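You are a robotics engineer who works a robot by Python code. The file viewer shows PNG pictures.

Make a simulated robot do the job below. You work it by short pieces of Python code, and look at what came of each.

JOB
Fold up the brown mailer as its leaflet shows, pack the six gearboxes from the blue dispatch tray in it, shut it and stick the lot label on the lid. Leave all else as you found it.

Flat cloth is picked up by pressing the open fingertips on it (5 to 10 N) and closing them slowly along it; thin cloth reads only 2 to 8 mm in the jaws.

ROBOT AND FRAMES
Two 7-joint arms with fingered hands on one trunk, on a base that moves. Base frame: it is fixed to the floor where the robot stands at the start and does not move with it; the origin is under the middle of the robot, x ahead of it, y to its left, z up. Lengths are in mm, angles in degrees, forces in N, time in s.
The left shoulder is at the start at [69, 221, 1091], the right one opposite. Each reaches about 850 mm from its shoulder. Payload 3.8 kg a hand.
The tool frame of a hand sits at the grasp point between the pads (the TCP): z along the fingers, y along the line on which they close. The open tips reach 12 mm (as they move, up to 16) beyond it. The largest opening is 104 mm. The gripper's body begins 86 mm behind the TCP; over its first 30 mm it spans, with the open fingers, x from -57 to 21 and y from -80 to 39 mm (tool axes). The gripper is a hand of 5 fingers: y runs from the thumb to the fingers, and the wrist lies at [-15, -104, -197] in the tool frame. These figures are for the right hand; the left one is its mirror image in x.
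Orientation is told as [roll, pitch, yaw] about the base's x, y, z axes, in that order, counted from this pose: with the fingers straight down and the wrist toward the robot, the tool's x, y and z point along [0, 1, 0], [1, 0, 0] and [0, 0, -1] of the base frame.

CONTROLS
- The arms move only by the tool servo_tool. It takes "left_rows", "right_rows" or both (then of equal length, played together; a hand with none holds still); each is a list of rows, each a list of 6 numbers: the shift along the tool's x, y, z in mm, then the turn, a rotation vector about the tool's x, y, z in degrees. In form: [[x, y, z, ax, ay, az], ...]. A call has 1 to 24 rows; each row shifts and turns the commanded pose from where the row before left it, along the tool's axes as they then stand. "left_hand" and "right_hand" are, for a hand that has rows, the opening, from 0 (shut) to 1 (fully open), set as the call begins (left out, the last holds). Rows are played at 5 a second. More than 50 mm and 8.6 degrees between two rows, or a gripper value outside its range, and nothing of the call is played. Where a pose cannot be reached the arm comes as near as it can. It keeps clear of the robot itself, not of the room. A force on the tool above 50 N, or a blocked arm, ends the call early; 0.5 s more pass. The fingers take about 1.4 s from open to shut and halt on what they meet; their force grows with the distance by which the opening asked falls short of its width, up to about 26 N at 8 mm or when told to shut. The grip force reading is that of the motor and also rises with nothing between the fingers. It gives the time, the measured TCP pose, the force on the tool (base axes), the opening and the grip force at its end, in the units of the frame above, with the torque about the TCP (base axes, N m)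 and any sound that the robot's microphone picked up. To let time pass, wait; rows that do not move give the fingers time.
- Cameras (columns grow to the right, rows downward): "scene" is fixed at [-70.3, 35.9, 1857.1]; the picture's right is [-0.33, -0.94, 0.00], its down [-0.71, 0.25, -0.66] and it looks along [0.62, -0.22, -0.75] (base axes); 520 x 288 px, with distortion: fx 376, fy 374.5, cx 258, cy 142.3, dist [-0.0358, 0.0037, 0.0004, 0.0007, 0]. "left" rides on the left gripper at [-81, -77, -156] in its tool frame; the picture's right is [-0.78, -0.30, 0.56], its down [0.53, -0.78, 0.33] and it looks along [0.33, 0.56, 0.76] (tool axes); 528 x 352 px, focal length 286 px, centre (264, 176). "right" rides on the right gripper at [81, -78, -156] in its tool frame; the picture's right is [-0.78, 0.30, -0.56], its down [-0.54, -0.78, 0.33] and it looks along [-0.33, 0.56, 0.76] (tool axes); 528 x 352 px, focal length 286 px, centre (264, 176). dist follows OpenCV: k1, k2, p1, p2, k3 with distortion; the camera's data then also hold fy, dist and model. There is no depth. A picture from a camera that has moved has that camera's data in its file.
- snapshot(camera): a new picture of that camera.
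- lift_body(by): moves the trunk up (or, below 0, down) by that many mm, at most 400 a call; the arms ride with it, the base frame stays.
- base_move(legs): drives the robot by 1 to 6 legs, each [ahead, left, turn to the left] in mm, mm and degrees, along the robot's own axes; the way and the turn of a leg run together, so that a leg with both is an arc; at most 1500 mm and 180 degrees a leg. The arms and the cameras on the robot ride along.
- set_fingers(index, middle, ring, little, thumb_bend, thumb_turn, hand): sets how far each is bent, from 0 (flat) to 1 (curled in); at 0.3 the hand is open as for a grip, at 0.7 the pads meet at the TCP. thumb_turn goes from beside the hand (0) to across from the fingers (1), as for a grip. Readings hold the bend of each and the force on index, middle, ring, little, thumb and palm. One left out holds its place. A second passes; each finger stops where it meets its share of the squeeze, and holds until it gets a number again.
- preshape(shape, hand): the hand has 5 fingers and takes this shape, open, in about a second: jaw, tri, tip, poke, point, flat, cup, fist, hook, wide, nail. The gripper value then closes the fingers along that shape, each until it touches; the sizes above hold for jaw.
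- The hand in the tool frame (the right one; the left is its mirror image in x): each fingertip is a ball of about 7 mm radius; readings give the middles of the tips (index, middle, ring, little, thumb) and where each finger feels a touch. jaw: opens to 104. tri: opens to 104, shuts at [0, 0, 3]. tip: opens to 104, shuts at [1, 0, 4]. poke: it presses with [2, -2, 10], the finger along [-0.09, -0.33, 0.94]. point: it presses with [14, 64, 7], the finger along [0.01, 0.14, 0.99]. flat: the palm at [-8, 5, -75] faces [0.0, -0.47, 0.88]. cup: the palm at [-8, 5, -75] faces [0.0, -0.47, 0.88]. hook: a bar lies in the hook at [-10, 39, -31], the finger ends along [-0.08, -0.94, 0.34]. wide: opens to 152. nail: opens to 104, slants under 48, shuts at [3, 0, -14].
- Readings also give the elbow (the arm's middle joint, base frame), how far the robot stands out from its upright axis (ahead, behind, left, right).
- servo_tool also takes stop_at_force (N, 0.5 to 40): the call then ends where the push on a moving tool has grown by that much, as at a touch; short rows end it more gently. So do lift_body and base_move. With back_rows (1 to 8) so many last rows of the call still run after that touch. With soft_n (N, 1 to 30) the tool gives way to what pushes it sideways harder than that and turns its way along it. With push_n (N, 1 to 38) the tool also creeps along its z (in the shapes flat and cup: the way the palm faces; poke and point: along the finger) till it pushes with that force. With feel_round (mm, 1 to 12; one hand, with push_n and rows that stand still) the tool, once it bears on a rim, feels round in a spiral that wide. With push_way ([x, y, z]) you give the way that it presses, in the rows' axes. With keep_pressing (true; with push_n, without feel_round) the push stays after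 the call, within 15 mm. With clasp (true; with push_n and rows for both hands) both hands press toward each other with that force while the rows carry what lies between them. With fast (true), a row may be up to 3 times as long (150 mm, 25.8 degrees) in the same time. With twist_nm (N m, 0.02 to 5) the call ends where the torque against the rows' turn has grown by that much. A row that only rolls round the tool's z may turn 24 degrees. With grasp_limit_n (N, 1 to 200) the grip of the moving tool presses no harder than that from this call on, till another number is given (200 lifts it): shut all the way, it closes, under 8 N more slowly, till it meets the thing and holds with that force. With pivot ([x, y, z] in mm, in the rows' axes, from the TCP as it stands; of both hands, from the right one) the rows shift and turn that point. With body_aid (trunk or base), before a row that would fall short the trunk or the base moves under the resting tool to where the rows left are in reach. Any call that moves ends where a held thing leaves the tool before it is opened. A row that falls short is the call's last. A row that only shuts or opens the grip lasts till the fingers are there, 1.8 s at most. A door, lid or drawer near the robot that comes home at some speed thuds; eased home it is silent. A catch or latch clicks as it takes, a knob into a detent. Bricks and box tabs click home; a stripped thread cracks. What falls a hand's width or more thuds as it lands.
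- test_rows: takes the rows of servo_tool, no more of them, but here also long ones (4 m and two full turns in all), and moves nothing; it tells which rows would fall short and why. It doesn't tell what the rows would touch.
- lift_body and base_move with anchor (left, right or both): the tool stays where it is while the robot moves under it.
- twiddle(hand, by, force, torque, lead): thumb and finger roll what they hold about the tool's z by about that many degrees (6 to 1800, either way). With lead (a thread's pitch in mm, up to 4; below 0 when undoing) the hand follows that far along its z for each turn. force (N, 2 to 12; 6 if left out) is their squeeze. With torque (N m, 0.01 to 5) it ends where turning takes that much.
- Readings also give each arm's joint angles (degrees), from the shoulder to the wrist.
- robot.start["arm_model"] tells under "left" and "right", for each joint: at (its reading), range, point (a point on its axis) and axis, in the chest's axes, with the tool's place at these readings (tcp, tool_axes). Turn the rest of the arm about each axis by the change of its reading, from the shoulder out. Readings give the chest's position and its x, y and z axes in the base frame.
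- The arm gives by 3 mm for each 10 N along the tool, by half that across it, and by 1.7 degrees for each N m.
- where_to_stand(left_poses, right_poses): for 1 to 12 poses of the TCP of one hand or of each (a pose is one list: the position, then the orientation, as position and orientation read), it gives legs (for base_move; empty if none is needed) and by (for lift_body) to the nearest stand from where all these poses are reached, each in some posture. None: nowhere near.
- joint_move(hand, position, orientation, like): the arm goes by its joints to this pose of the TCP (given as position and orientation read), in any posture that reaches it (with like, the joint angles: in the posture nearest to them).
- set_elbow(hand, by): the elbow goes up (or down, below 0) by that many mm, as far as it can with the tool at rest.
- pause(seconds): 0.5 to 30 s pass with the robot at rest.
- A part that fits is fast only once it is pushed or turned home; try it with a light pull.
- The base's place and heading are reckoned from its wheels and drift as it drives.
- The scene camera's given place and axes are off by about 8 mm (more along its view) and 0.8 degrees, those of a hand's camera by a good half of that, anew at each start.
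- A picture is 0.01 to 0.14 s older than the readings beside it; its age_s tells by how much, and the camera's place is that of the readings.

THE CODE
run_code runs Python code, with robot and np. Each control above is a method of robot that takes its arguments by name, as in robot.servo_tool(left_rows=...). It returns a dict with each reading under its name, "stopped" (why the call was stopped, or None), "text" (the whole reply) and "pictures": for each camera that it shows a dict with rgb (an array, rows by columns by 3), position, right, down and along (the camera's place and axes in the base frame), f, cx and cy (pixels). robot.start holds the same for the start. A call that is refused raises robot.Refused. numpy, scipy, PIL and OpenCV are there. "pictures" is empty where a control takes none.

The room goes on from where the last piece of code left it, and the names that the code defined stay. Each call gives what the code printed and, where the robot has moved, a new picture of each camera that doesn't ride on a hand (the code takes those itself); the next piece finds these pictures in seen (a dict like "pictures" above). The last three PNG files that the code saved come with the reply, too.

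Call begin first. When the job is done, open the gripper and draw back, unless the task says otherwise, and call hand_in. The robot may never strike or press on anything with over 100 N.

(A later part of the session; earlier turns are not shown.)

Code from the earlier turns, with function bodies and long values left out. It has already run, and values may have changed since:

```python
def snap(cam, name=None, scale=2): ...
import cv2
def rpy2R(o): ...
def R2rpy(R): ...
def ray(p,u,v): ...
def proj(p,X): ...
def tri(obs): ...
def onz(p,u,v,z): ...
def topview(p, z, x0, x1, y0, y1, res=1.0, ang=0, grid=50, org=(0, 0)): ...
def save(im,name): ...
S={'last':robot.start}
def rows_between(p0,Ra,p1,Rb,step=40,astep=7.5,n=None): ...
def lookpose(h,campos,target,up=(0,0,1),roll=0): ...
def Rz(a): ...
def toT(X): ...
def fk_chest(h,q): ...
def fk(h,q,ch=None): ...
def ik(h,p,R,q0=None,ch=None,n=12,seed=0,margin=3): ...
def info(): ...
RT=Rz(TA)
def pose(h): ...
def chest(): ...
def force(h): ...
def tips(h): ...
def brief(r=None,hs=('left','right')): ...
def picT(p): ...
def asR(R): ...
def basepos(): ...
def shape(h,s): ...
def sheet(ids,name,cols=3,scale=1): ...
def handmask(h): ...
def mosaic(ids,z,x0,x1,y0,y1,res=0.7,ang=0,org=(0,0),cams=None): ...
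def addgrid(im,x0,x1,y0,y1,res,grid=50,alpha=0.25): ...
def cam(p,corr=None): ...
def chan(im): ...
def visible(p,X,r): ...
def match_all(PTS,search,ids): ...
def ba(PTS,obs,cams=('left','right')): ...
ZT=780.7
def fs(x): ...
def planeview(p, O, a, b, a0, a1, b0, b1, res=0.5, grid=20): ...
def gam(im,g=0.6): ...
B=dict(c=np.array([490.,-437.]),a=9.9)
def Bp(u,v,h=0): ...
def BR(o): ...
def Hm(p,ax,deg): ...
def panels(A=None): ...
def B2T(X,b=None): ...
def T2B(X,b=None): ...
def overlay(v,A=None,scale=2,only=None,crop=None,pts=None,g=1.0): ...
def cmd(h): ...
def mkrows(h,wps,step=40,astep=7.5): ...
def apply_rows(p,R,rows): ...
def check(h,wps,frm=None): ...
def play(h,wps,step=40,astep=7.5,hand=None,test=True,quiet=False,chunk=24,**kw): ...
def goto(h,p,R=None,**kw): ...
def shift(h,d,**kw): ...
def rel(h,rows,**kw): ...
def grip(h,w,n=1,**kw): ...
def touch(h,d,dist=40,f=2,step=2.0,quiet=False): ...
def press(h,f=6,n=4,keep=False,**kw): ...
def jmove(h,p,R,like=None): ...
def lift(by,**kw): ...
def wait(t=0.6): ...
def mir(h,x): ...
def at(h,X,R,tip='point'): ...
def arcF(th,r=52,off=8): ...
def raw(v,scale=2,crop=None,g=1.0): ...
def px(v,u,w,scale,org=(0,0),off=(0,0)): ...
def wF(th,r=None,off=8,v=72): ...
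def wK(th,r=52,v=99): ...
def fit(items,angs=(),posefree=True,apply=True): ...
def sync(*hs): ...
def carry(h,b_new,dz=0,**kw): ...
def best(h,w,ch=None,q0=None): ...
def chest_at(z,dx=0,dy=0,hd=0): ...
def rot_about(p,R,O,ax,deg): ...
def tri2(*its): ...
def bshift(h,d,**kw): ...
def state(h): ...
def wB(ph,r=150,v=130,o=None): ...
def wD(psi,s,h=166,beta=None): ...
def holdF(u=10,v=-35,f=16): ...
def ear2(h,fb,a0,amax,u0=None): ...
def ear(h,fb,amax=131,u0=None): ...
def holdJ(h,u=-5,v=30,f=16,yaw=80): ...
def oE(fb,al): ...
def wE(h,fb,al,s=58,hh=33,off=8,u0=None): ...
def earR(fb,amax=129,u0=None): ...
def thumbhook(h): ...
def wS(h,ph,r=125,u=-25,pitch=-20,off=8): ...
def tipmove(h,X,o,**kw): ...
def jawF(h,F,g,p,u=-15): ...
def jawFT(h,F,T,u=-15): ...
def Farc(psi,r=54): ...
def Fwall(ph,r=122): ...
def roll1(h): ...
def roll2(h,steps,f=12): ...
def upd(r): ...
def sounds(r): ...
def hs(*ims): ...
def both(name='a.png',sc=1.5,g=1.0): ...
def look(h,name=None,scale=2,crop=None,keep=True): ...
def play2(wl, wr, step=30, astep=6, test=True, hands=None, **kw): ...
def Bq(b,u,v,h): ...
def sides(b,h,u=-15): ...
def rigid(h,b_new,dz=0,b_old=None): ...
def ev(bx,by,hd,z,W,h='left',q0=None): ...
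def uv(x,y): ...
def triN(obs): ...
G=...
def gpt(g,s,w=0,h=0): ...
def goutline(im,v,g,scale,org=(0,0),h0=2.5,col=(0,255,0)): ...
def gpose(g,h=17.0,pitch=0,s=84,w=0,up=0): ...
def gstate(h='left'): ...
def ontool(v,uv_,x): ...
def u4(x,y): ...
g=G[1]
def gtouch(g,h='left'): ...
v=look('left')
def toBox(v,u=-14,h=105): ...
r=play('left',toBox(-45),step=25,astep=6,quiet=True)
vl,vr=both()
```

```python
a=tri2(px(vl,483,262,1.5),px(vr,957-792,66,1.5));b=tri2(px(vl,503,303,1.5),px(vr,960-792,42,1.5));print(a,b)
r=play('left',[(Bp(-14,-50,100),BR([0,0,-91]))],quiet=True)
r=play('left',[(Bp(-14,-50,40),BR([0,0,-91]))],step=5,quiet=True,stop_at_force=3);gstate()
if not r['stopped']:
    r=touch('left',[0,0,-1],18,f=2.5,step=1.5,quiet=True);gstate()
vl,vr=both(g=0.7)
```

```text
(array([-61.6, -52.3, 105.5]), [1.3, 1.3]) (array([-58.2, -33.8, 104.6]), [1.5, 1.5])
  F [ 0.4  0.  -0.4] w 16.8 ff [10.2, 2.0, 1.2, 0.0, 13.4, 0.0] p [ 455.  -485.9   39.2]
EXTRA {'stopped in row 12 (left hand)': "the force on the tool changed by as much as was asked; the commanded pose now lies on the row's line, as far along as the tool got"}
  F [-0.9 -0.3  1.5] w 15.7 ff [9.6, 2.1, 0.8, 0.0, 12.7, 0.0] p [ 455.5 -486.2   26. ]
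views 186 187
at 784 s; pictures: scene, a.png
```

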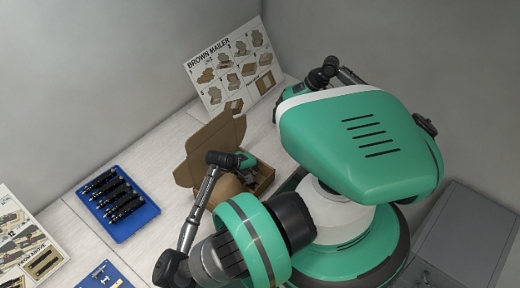

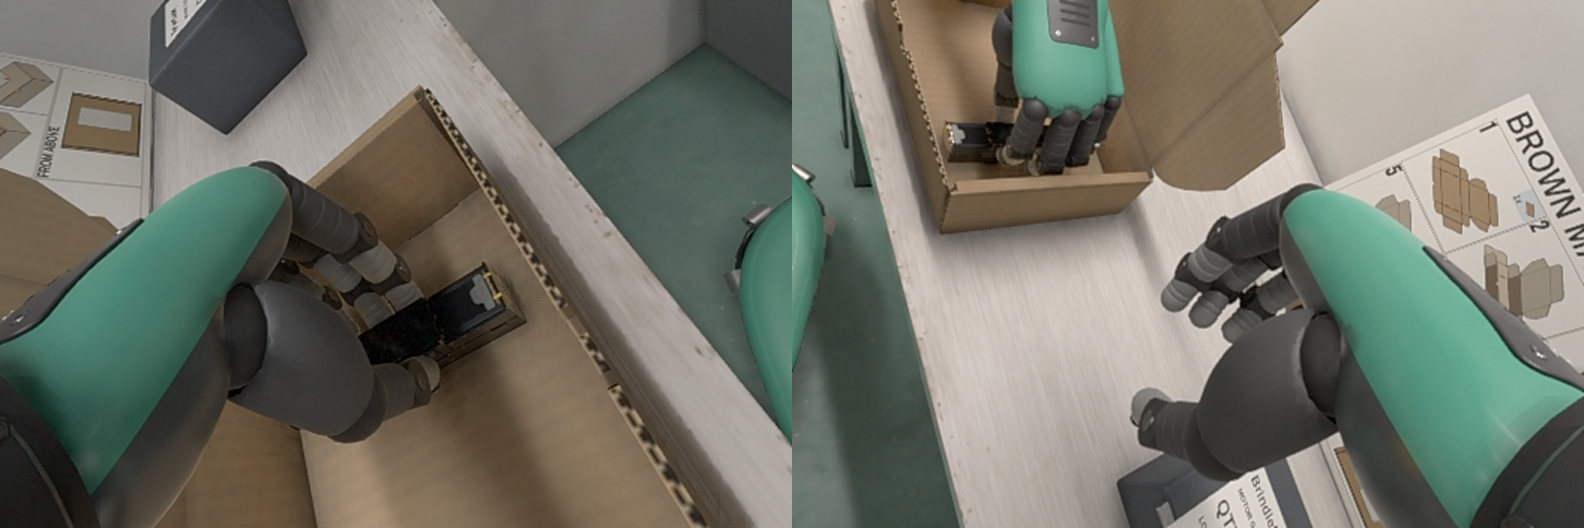

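```python
grip('left',0.3,3);sync('left')
play('left',[(Bp(-14,-50,48),BR([0,0,-91])),(Bp(-22,10,48),BR([0,0,-90]))],quiet=True,step=15)
grip('left',0,4,grasp_limit_n=8)
r=play('left',[(Bp(-22,4,16),BR([0,0,-90]))],step=5,quiet=True,stop_at_force=3);gstate()
def boxg(u_tip,v,yaw=0):
    X=Bp(u_tip,v);return [X[0],X[1],B['a']-90+yaw]
vl=look('left');im=np.ascontiguousarray(raw(vl,3,g=0.7));goutline(im,vl,boxg(71,-47),3,h0=2.5);save(im,'a.png')
```

```text
F [0.3 0.4 1.5] w 0.1 ff [0.0, 0.1, 0.0, 0.1, 0.1, 0.0] p [ 445.9 -430.9   14.1]
at 793 s; pictures: scene, a.png
```

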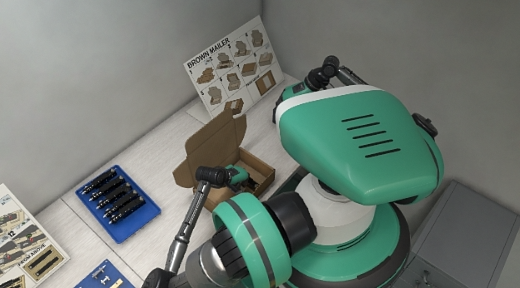

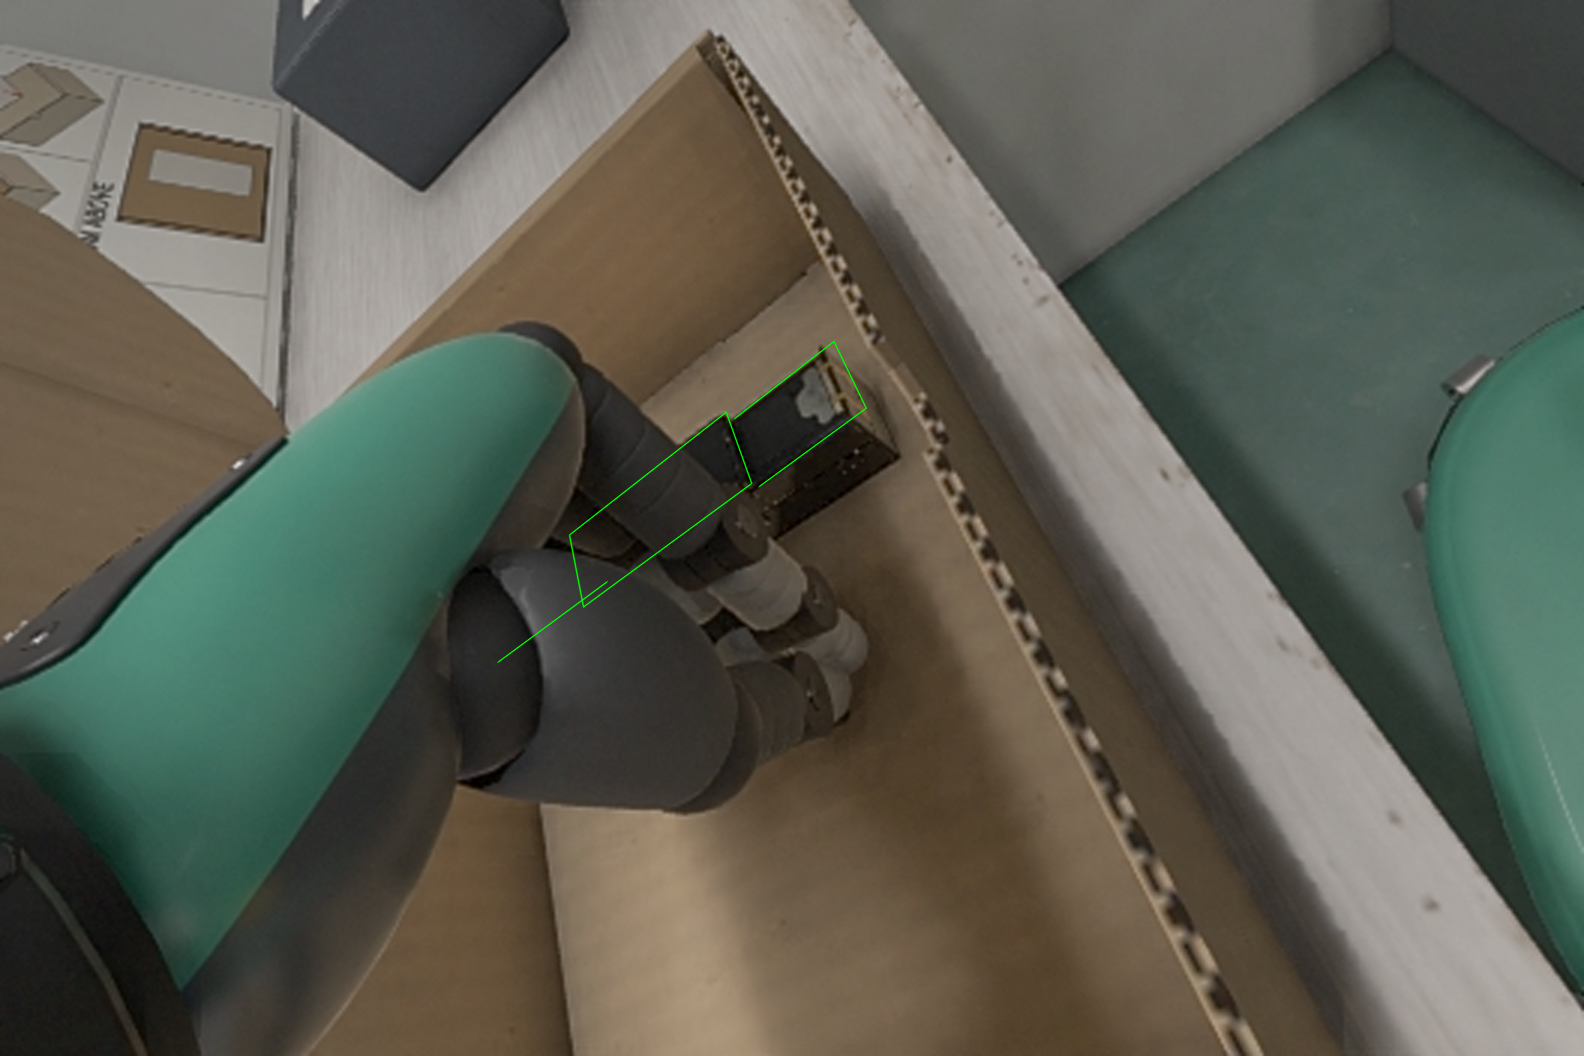

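```python
play('left',[(Bp(-20,4,18),BR([0,0,-90]))],quiet=True)
ims=[]
for vv,vg in ((-22,-64),(-38,-80)):
    r=play('left',[(Bp(-20,vv,18),BR([0,0,-90]))],step=4,quiet=True,stop_at_force=4);gstate();state('left')
    vl=look('left');im=np.ascontiguousarray(raw(vl,4,(170,0,370,230),g=0.7));goutline(im,vl,boxg(73,vg),4,(170,0),h0=2.5);ims.append(im)
    if r['stopped']:break
save(hs(*ims),'a.png')
```

```text
F [ 0.2  0.7 -0.8] w 0.1 ff [0.0, 0.4, 0.1, 0.1, 0.0, 0.0] p [ 448.8 -457.2   14.9]
  F [ 0.2  0.7 -0.8] ff [0.0, 0.4, 0.1, 0.1, 0.0, 0.0] touch [None, [-6.0, -53.0, 27.0], None, None, None] tips [[-26.0, -24.0, 10.0], [-8.0, -25.0, 12.0], [-18.0, -16.0, 12.0]]
  F [-0.8  0.   0.3] w 0.1 ff [0.0, 0.1, 0.1, 0.0, 0.1, 0.0] p [ 447.6 -473.1   16. ]
  F [-0.8  0.   0.3] ff [0.0, 0.1, 0.1, 0.0, 0.1, 0.0] touch [] tips [[-27.0, -40.0, 11.0], [-9.0, -40.0, 13.0], [-19.0, -32.0, 14.0]]
at 802 s; pictures: scene, a.png
```

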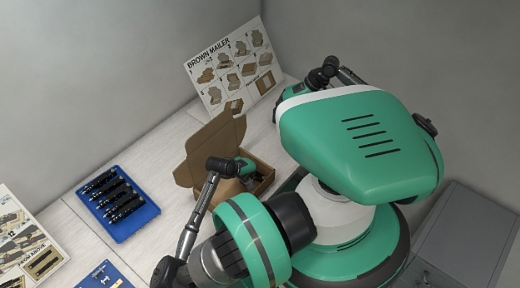

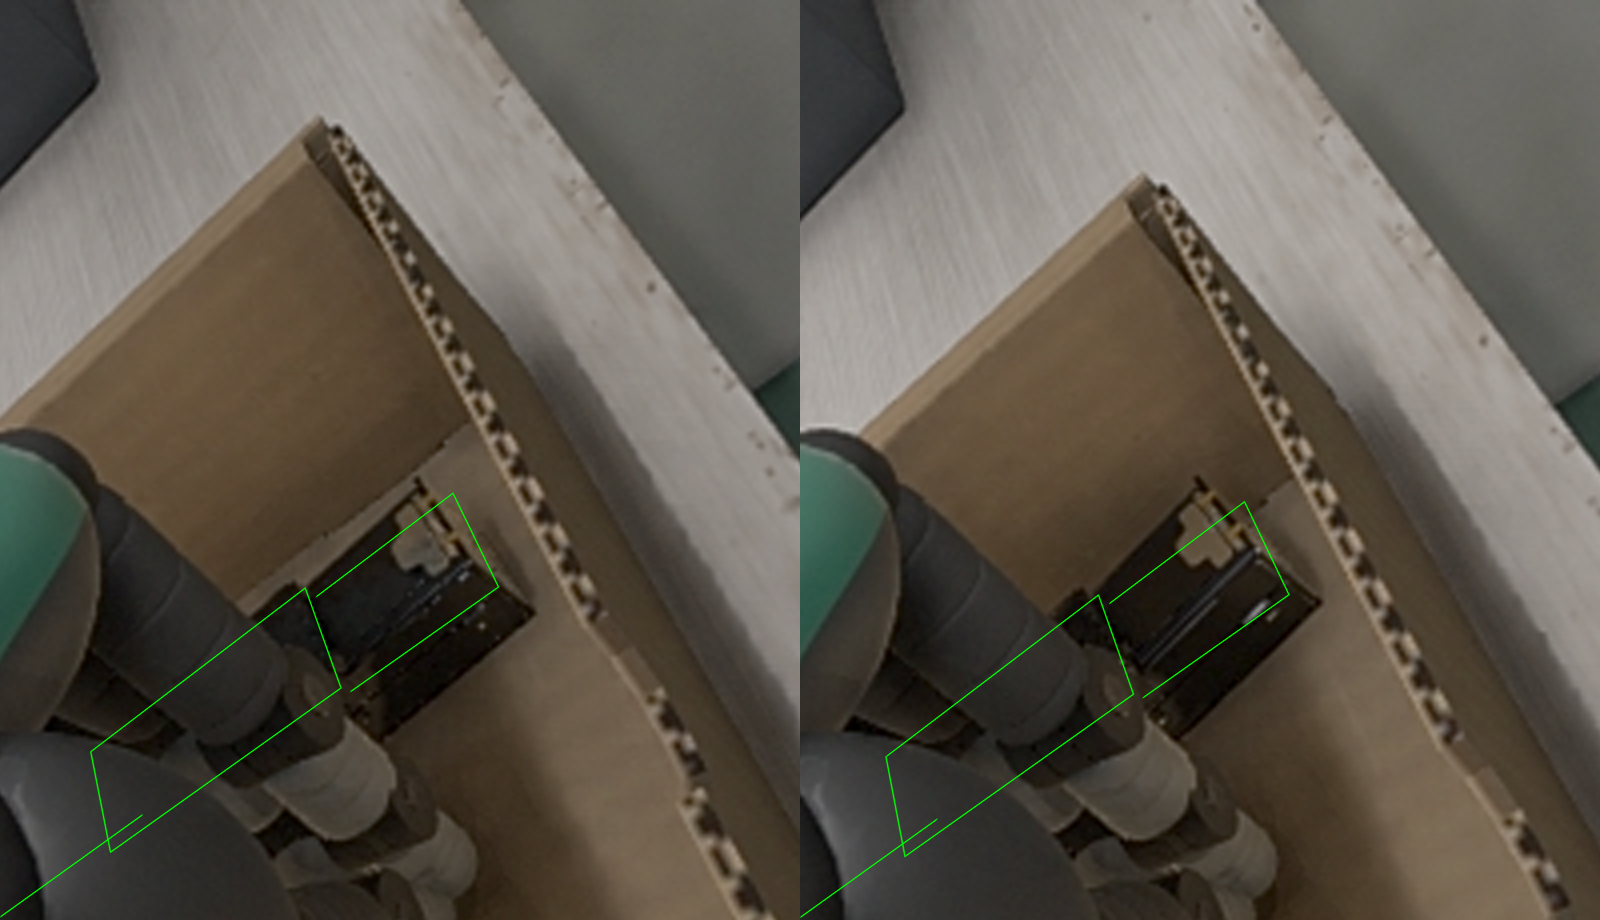

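```python
play('left',[(Bp(-20,-20,20),BR([0,0,-90])),(Bp(-20,-10,100),BR([0,0,-90])),(Bp(5,70,115),BR([0,0,-75]))],quiet=True,step=25);sync('left')
vl=look('left');save(raw(vl,3,g=0.7),'a.png')
def boxtop(v,h=26,res=0.25,g=0.7):
    p=dict(cam(v));p['rgb']=gam(v['rgb'],g)
    im=topview(p,ZT+h,-90,90,-125,125,res,B['a'],0,B['c']);return addgrid(im,-90,90,-125,125,res,20,0.2)
save(boxtop(vl),'b.png')
```

```text
at 808 s; pictures: scene, a.png, b.png
```

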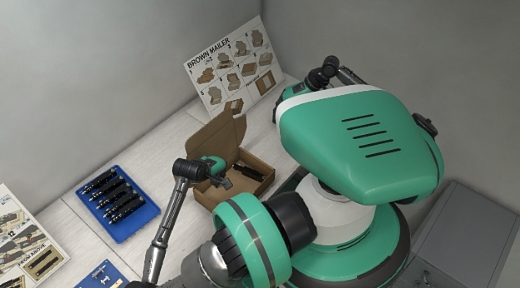

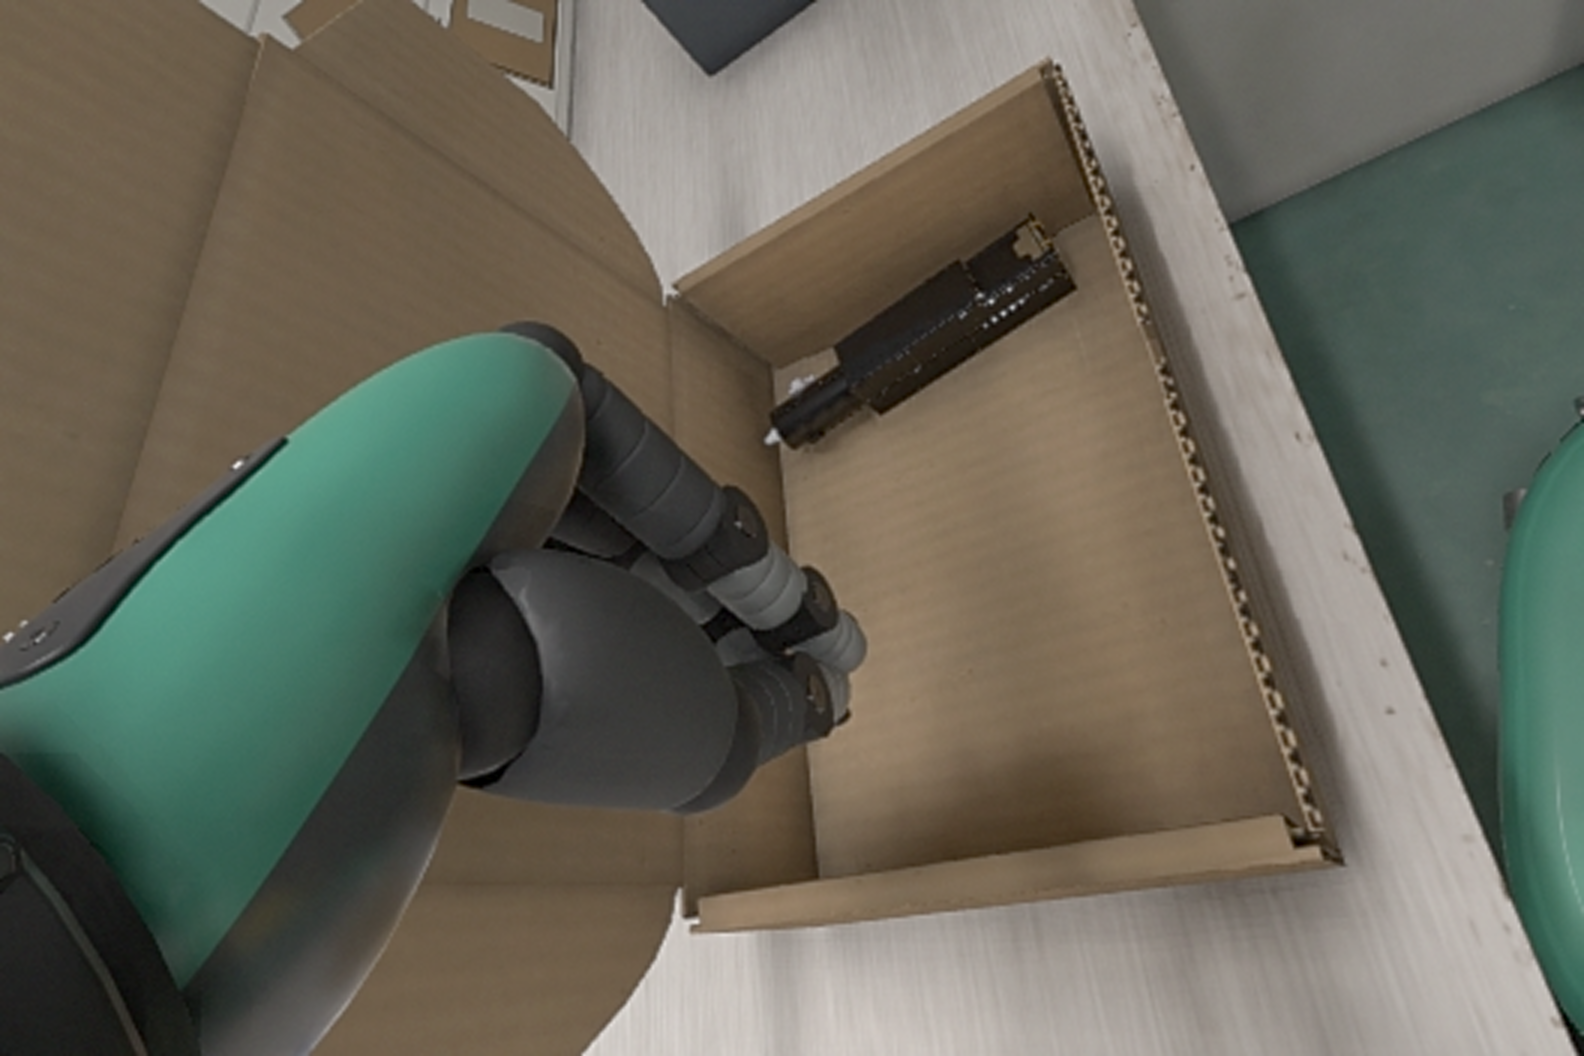

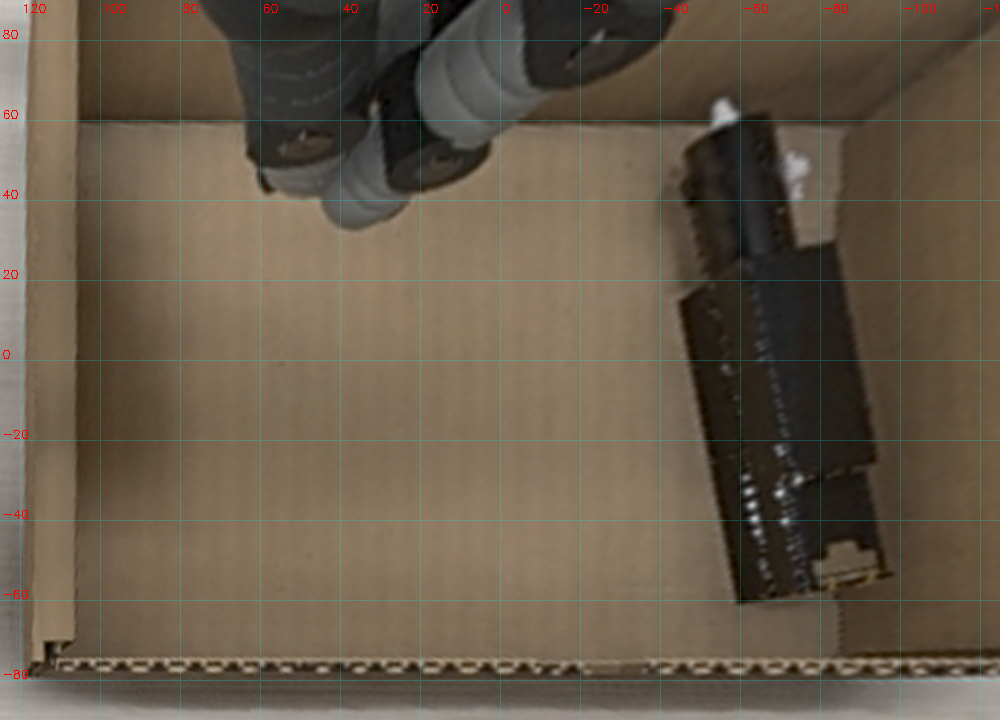

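```python
OBS=(Bp(5,70,115),BR([0,0,-75]))
def observe(name='b.png'):
    play('left',[(Bp(5,70,115),BR([0,0,-75]))],quiet=True,step=25);sync('left');v=look('left');save(boxtop(v),name);return v
def nudge(u,v0,v1,h=17,yaw=-90,obs=True):
    o=BR([0,0,yaw])
    play('left',[(Bp(u,v0,max(60,T2B(cmd('left')[0])[2])),o),(Bp(u,v0,45),o)],quiet=True,step=25,hand=0)
    r=play('left',[(Bp(u,v0,h),o)],quiet=True,step=5,stop_at_force=3)
    if not r['stopped']:
        r=play('left',[(Bp(u,v1,h),o)],step=4,quiet=True,stop_at_force=4);state('left')
    if r['stopped']:sync('left')
    p=T2B(cmd('left')[0]);d=np.sign(v0-v1)*4
    play('left',[(Bp(u,p[1]+d,p[2]+2),o),(Bp(u,p[1]+d,100),o)],quiet=True,step=25)
    if obs:return observe()
nudge(8,-20,-40);
```

```text
F [0.3 0.4 0.9] ff [0.0, 0.3, 0.0, 0.0, 0.0, 0.0] touch [] tips [[4.0, -42.0, 12.0], [22.0, -42.0, 14.0], [12.0, -33.0, 14.0]]
at 823 s; pictures: scene, b.png
```

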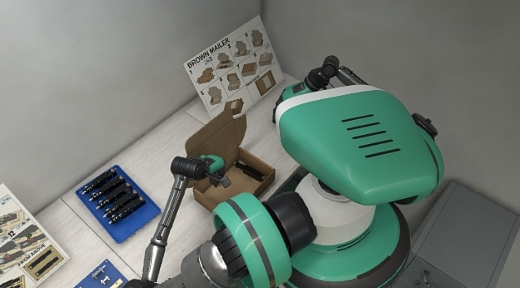

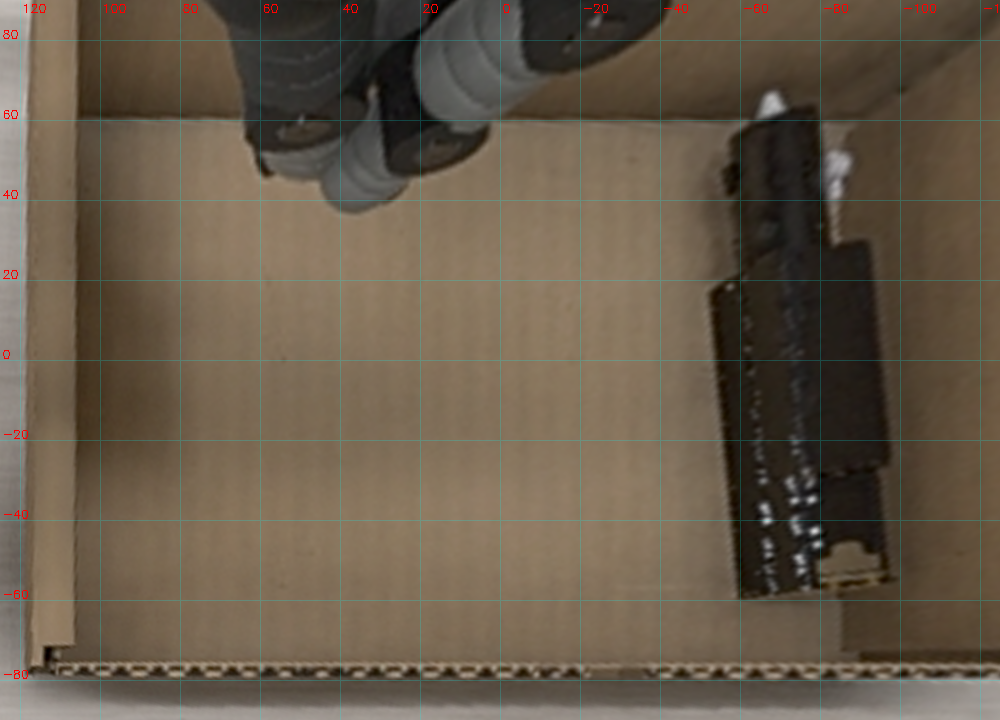

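```python
def toTray():
    return [(Bp(-14,110,115),BR([0,0,-85])),([455,-255,ZT+115],[0,0,-75]),([515,-180,ZT+115],[0,0,-45]),([600,-130,ZT+110],[0,0,-10])]
def traytop(v,h=27,res=0.25,g=0.6,x0=600,x1=880):
    p=dict(cam(v));p['rgb']=gam(v['rgb'],g)
    im=topview(p,ZT+h,x0,x1,-240,-50,res,0,0);im=addgrid(im,x0,x1,-240,-50,res,20,0.15)
    for k,g_ in G.items():
        P=np.array([gpt(g_,45,11),gpt(g_,45,-11),gpt(g_,101,-11),gpt(g_,101,11)])
        q=np.c_[(-50-P[:,1])/res,(x1-P[:,0])/res];cv2.polylines(im,[np.round(q*4).astype(np.int32)],True,(0,255,0),1,cv2.LINE_AA,2)
    return im
G.pop(1,None)
play('left',toTray()+[([700,-80,ZT+90],[0,0,0])],quiet=True,hand=0.33);sync('left')
v=look('left');save(traytop(v),'a.png')
```

```text
at 830 s; pictures: scene, a.png
```

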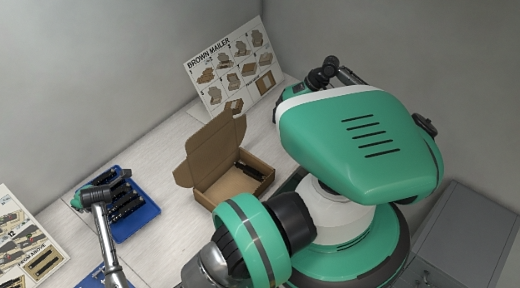

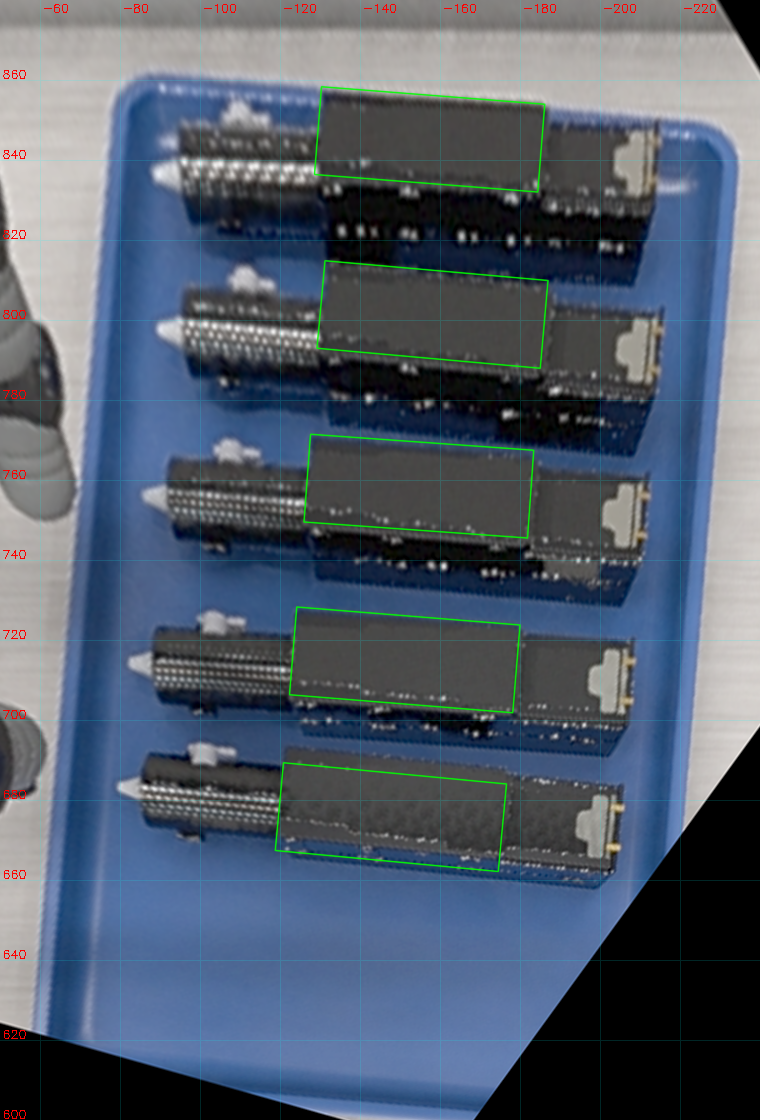

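```python
G[2][0]+=3.6;G[2][1]-=1.0;G[2][2]=-5.8
for k in (3,4,5,6):G[k][0]-=0.3
def fpose(g,w,h,pitch,op,s=84):
    # middle-finger tip centre at (w,h) across the gearbox
    R=Rz(g[2])@asR([0,pitch,0]);return gpt(g,s,w,h)-R@np.array([0,7.5+52*op,4.0]),R
def drag(k,d=16,w0=15.5,op=0.33,pitch=-15):
    g=G[k];h='left'
    play(h,[fpose(g,w0,60,pitch,op),fpose(g,w0,40,pitch,op)],quiet=True,hand=op,step=20)
    r=touch(h,[0,0,-1],13,f=1.5,step=1.0,quiet=True);wait(0.5);gtouch(g)
    sync(h);r=shift(h,Rz(g[2])@[-d,0,-0.5],step=2,quiet=True,stop_at_force=5);wait(0.5);gtouch(g);print(force(h))
    return r
r=drag(2)
v=look('left');im=np.ascontiguousarray(raw(v,4,(150,50,420,340),g=0.6))
g2=list(G[2]);g2[0]-=16;g2[1]+=1.6
goutline(im,v,g2,4,(150,50),h0=4);goutline(im,v,G[3],4,(150,50),h0=4);save(im,'a.png')
```

```text
EXTRA {'stopped in row 10 (left hand)': "the force on the tool changed by as much as was asked; the commanded pose now lies on the row's line, as far along as the tool got"}
  touch [] tips [[14.7, -5.7, 33.2], [14.3, 11.0, 33.3], [14.8, 29.0, 38.4], [13.3, 43.7, 50.4], [-32.9, 0.9, 22.4]] [0.3, 0.3, 0.1, 0.0, 0.0, 0.0]
  touch [] tips [[-0.5, -7.1, 33.4], [-0.0, 11.0, 34.4], [-0.2, 28.0, 38.3], [-1.6, 42.7, 50.3], [-47.9, -0.1, 22.3]] [0.0, 0.3, 0.0, 0.0, 0.1, 0.0]
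[0.4 0.  0.3]
at 838 s; pictures: scene, a.png
```

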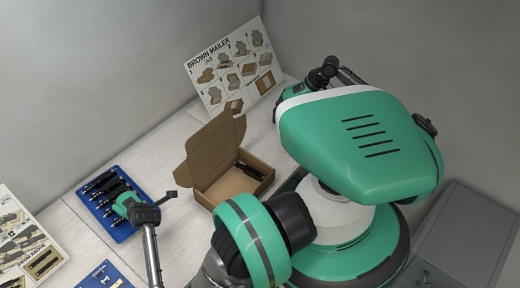

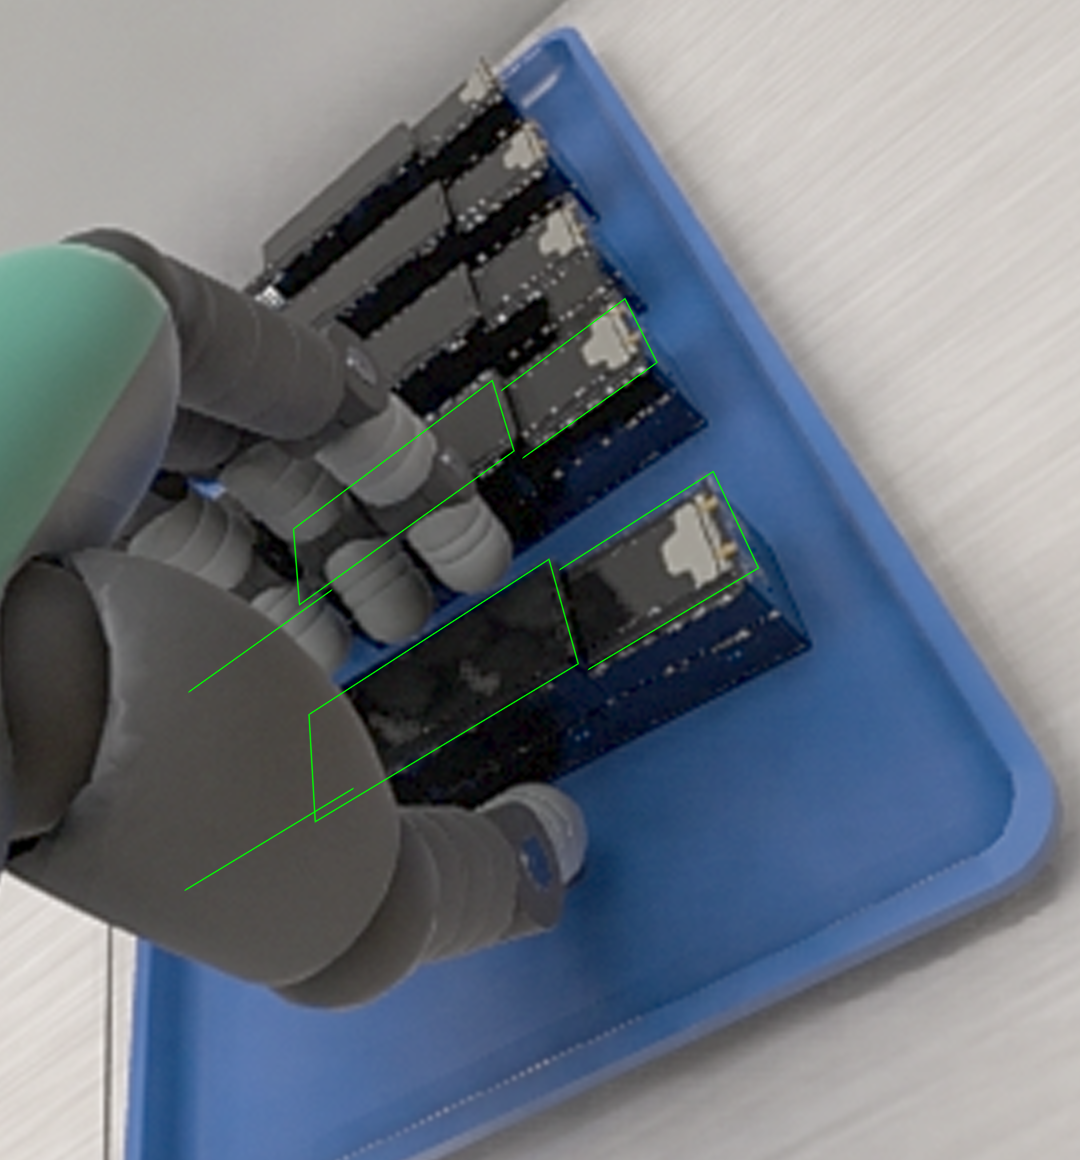

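```python
def moved(k,d):
    X=gpt(G[k],0,-d);G[k][0],G[k][1]=X[0],X[1]
def pick(k,hf=21.0,op=0.31,pitch=-3):
    g=G[k];h='left'
    r=play(h,[fpose(g,19.5,33,-12,op)],quiet=True,hand=op,step=4)
    r=play(h,[fpose(g,19.2,hf,pitch,op)],quiet=True,step=1.5,astep=2,stop_at_force=4);gtouch(g)
    if r['stopped']:return False
    r=grip(h,0,5,grasp_limit_n=13);gtouch(g)
    shift(h,[0,0,6],step=2,quiet=True);shift(h,[0,0,25],step=6,quiet=True);wait(1.0);gstate();print('  mean F',S['last']['left_mean force'],S['last'].get('left_touch'));sync(h)
    return S['last']['left_width']>12
moved(2,17);ok=pick(2);print(ok)
v=look('left');save(raw(v,4,(150,50,420,340),g=0.6),'a.png')
```

```text
touch [] tips [[19.0, -5.4, 22.6], [20.0, 12.0, 22.1], [20.4, 28.2, 25.9], [21.9, 43.8, 38.5], [-27.3, 1.5, 20.5]] [0.1, 0.0, 0.1, 0.0, 0.0, 0.1]
  touch [[8.8, -4.9, 21.3], [7.1, 11.5, 20.7], [5.2, 27.8, 25.5], None, [-14.7, 0.5, 21.5]] tips [[14.5, -5.7, 22.0], [12.1, 12.3, 22.1], [11.1, 27.6, 26.2], [8.4, 43.6, 36.6], [-19.9, -0.4, 21.7]] [6.8, 4.4, 1.6, 0.0, 12.7, 0.1]
  F [ 0.3 -0.1 -0.5] w 16.9 ff [6.3, 5.0, 2.4, 0.0, 13.8, 0.0] p [ 655.1 -157.8   55. ]
  mean F [0.15, 0.15, -0.5] [[-6.0, 12.0, 3.8], [10.5, 10.6, 4.1], [27.5, 9.7, -0.5], None, [0.4, -10.9, 2.4]]
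True
at 846 s; pictures: scene, a.png
```

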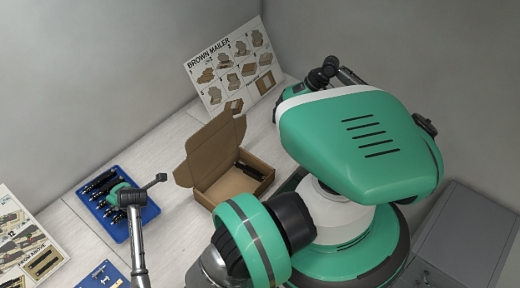

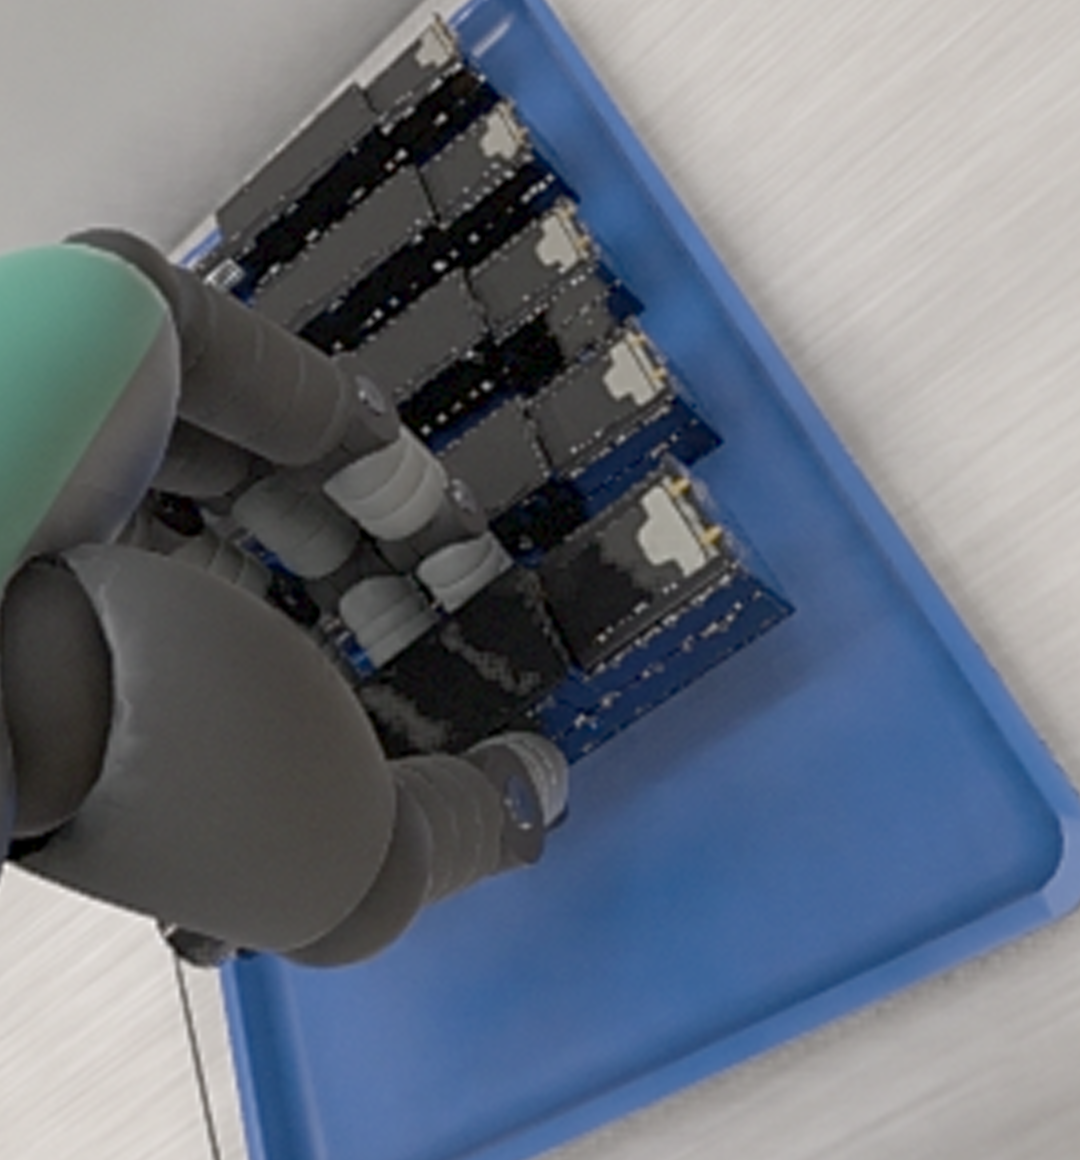

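```python
def inhand(h='left',n=5):
    T=[]
    for i in range(n):
        wait(0.5);t=S['last'].get(h+'_touch');T.append([[np.nan]*3 if q is None else q for q in t])
    T=np.nanmean(np.array(T,float)[:,[0,1,2,4]],0);F=T[:3][~np.isnan(T[:3,0])]
    a,b=np.polyfit(F[:,0],F[:,1],1);yc=(b+T[3,1])/2
    print('  in hand: slope deg',round(np.degrees(np.arctan(a)),1),'centre y',round(yc,1),'width',round(b-T[3,1],1));return np.degrees(np.arctan(a)),yc
def place(vg,u=-16,pitch=-3,op=0.3):
    h='left';a,yc=inhand();o=BR([0,0,-90+a])@asR([0,pitch,0]);v=vg+yc
    W=toBox(v,u);W[-1]=(Bp(u,v,100),o)
    play(h,W,step=25,astep=6,quiet=True);gstate()
    if S['last']['left_width']<12:print('LOST');return
    wait(0.5);vl=look('left');im=np.ascontiguousarray(raw(vl,3,(150,50,450,340),g=0.7));goutline(im,vl,boxg(u+85,vg),3,(150,50),h0=100-22);
    r=play(h,[(Bp(u,v,36),o)],step=5,quiet=True,stop_at_force=3);gstate()
    if r['stopped']:save(im,'a.png');return
    r=touch(h,[0,0,-1],18,f=2.5,step=1.5,quiet=True);gstate()
    if pose(h)[0][2]-ZT>31:print('HIGH');save(im,'a.png');return
    grip(h,op,3);sync(h);p=T2B(cmd(h)[0])
    play(h,[(Bp(p[0],p[1],50),cmd(h)[1]),(Bp(p[0],p[1],100),cmd(h)[1])],quiet=True,step=12);save(im,'a.png')
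    return observe()
place(-26);
```

```text
in hand: slope deg -4.2 centre y 0.5 width 22.7
EXTRA {'stops so far': '1, the hardest at 55 N', 'stopped in row 20 (left hand)': 'the force on the tool passed its limit at 55 N (the readings are from after the stop); the commanded pose is now the measured one'}
TXT stops so far: 1, the hardest at 55 N
t=858.4 stop=stopped in row 20 (left hand): the force on the tool passed its limit at 55 N (the readings are from after the stop); the commanded pose is now the measured one
 left: p=[ 451.2 -437.4  897.4] o=[144.8  33.2 -16.4] F=[-1.5 -0.5  5.5] w=16.3 g=13.1 ff=[9.4, 4.4, 1.3, 0.1, 12.6, 4.4] q=[  16    4  -70   85  -91 -102  -58]
  F [-1.5 -0.5  5.5] w 16.3 ff [9.4, 4.4, 1.3, 0.1, 12.6, 4.4] p [ 451.2 -437.4  116.7]
EXTRA {'stops so far': '1, the hardest at 55 N'}
TXT stops so far: 1, the hardest at 55 N
NOT MOVED left hand would fall short: row 1 (row 1: the arm would meet the robot's body; short by 24.0 mm and 12.0 degrees; the last pose is in reach with the trunk moved by -100.0 mm; with body_aid the robot looks for a place from which the rows are in reach)
left fingertips at the last pose, as now bent (base frame): [[642.0, -139.0, 819.0], [647.0, -156.0, 819.0], [652.0, -171.0, 815.0], [659.0, -183.0, 803.0], [612.0, -157.0, 819.0]]
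Traceback (most recent call last):
  File "code139", line 21, in <module>
    place(-26);
    ~~~~~^^^^^
  File "code139", line 14, in place
    r=play(h,[(Bp(u,v,36),o)],step=5,quiet=True,stop_at_force=3);gstate()
  File "code32", line 26, in play
    if not ok: print('NOT MOVED',t);raise RuntimeError('short')
                                    ^^^^^^^^^^^^^^^^^^^^^^^^^^^
RuntimeError: short
at 859 s; hardest force stop 55 N; pictures: scene
```

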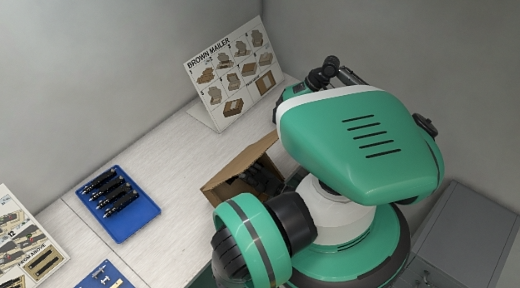

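```python
wait(0.5);brief();print(S['last']['left_mean force'],S['last'].get('left_touch'),RT.T@np.array(S['last']['left_elbow']))
vl,vr=both(g=0.7);vs=look('scene');save(raw(vs,5,(150,90,330,260),g=0.7),'b.png')
p,R=pose('left');print(R.round(2));print('cam',cam(vl)['position'],'wrist',p+R@np.array([15,-104,-197]),'tips',tips('left'))
```

```text
EXTRA {'stops so far': '1, the hardest at 55 N'}
TXT stops so far: 1, the hardest at 55 N
t=859.7 stop=None
 left: p=[ 449.5 -437.4  898.8] o=[145.5  31.9 -15.8] F=[-2.5 -0.9  6.5] w=16.3 g=12.9 ff=[10.3, 3.9, 1.4, 0.0, 12.4, 4.6] q=[  16    4  -70   84  -92 -102  -57]
 right: p=[ 431.4 -688.6  960.6] o=[ 0.1 -0.1 44.9] F=[-0.3 -0.5  0.4] w=36.8 g=0.0 ff=[0.0, 0.0, 0.0, 0.1, 0.0, 0.0] q=[ 37  52 -20 114  82 -83 -26]
[-1.88, -2.16, 6.09] [[-5.7, 14.0, 4.0], [10.4, 10.0, 3.5], [26.8, 7.0, -0.3], None, [-1.9, -10.5, 3.5]] [ 242.7 -187.8  888.9]
views 197 198
[[ 0.1  0.8  0.6]
 [-0.9 -0.2  0.4]
 [ 0.5 -0.5  0.7]]
cam [ 296.5 -415.1  797.9] wrist [ 252.6 -510.5  823.1] tips [[ 466.2 -435.5  889. ]
 [ 464.9 -449.6  899.7]
 [ 461.9 -465.1  904.8]
 [ 456.6 -482.5  905. ]
 [ 437.9 -430.2  907.6]]
at 860 s; pictures: scene, a.png, b.png
```

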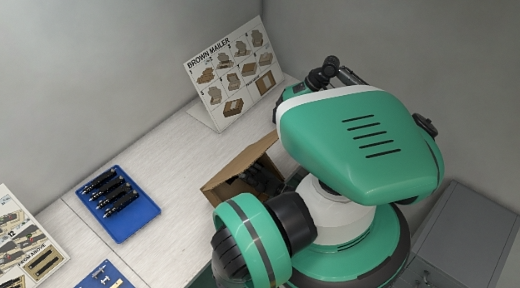

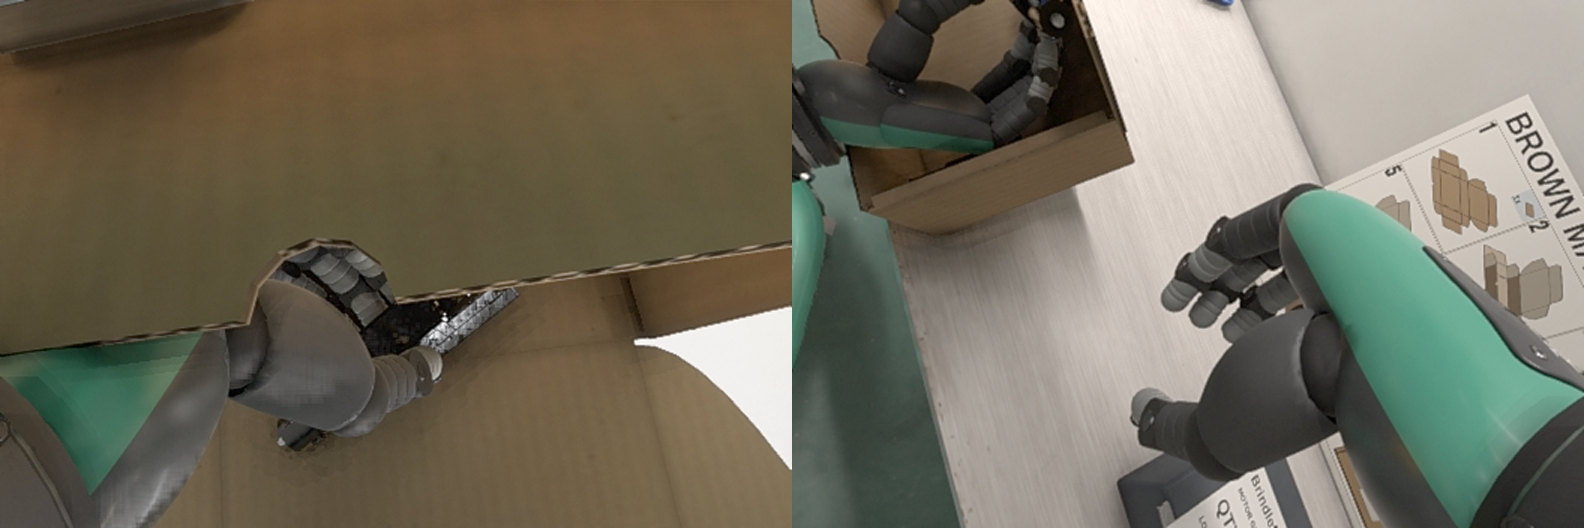

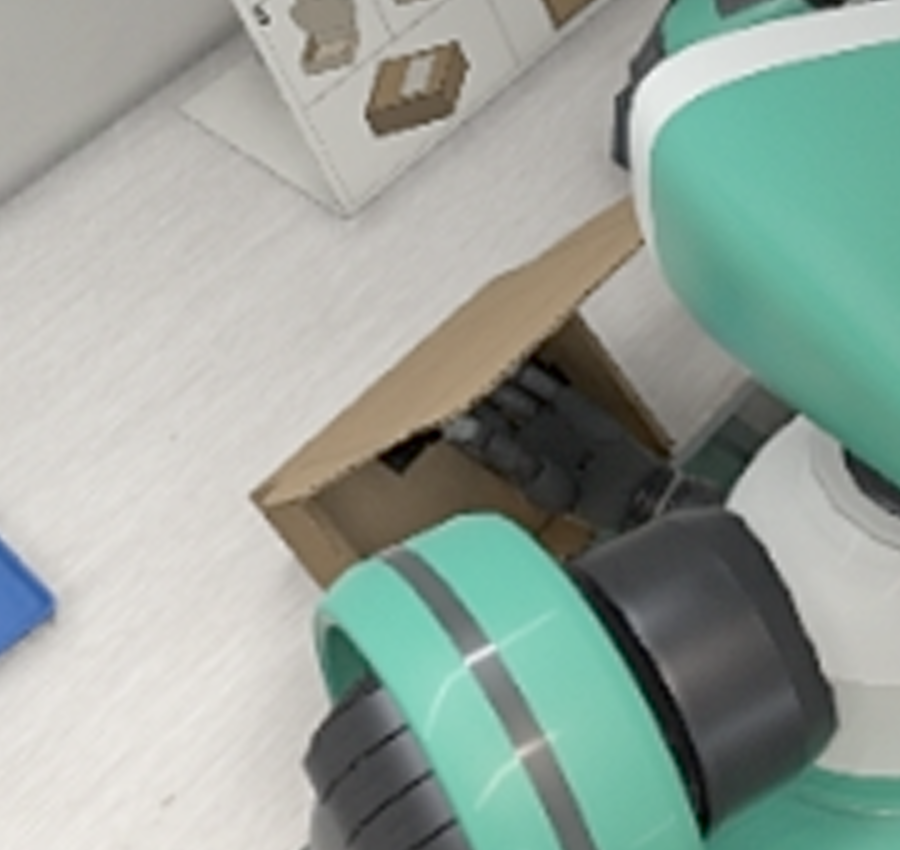

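```python
save(raw(vr,5,(0,0,260,200),g=0.6),'a.png');save(raw(vl,3,g=0.6),'b.png')
```

```text
at 860 s; pictures: a.png, b.png
```

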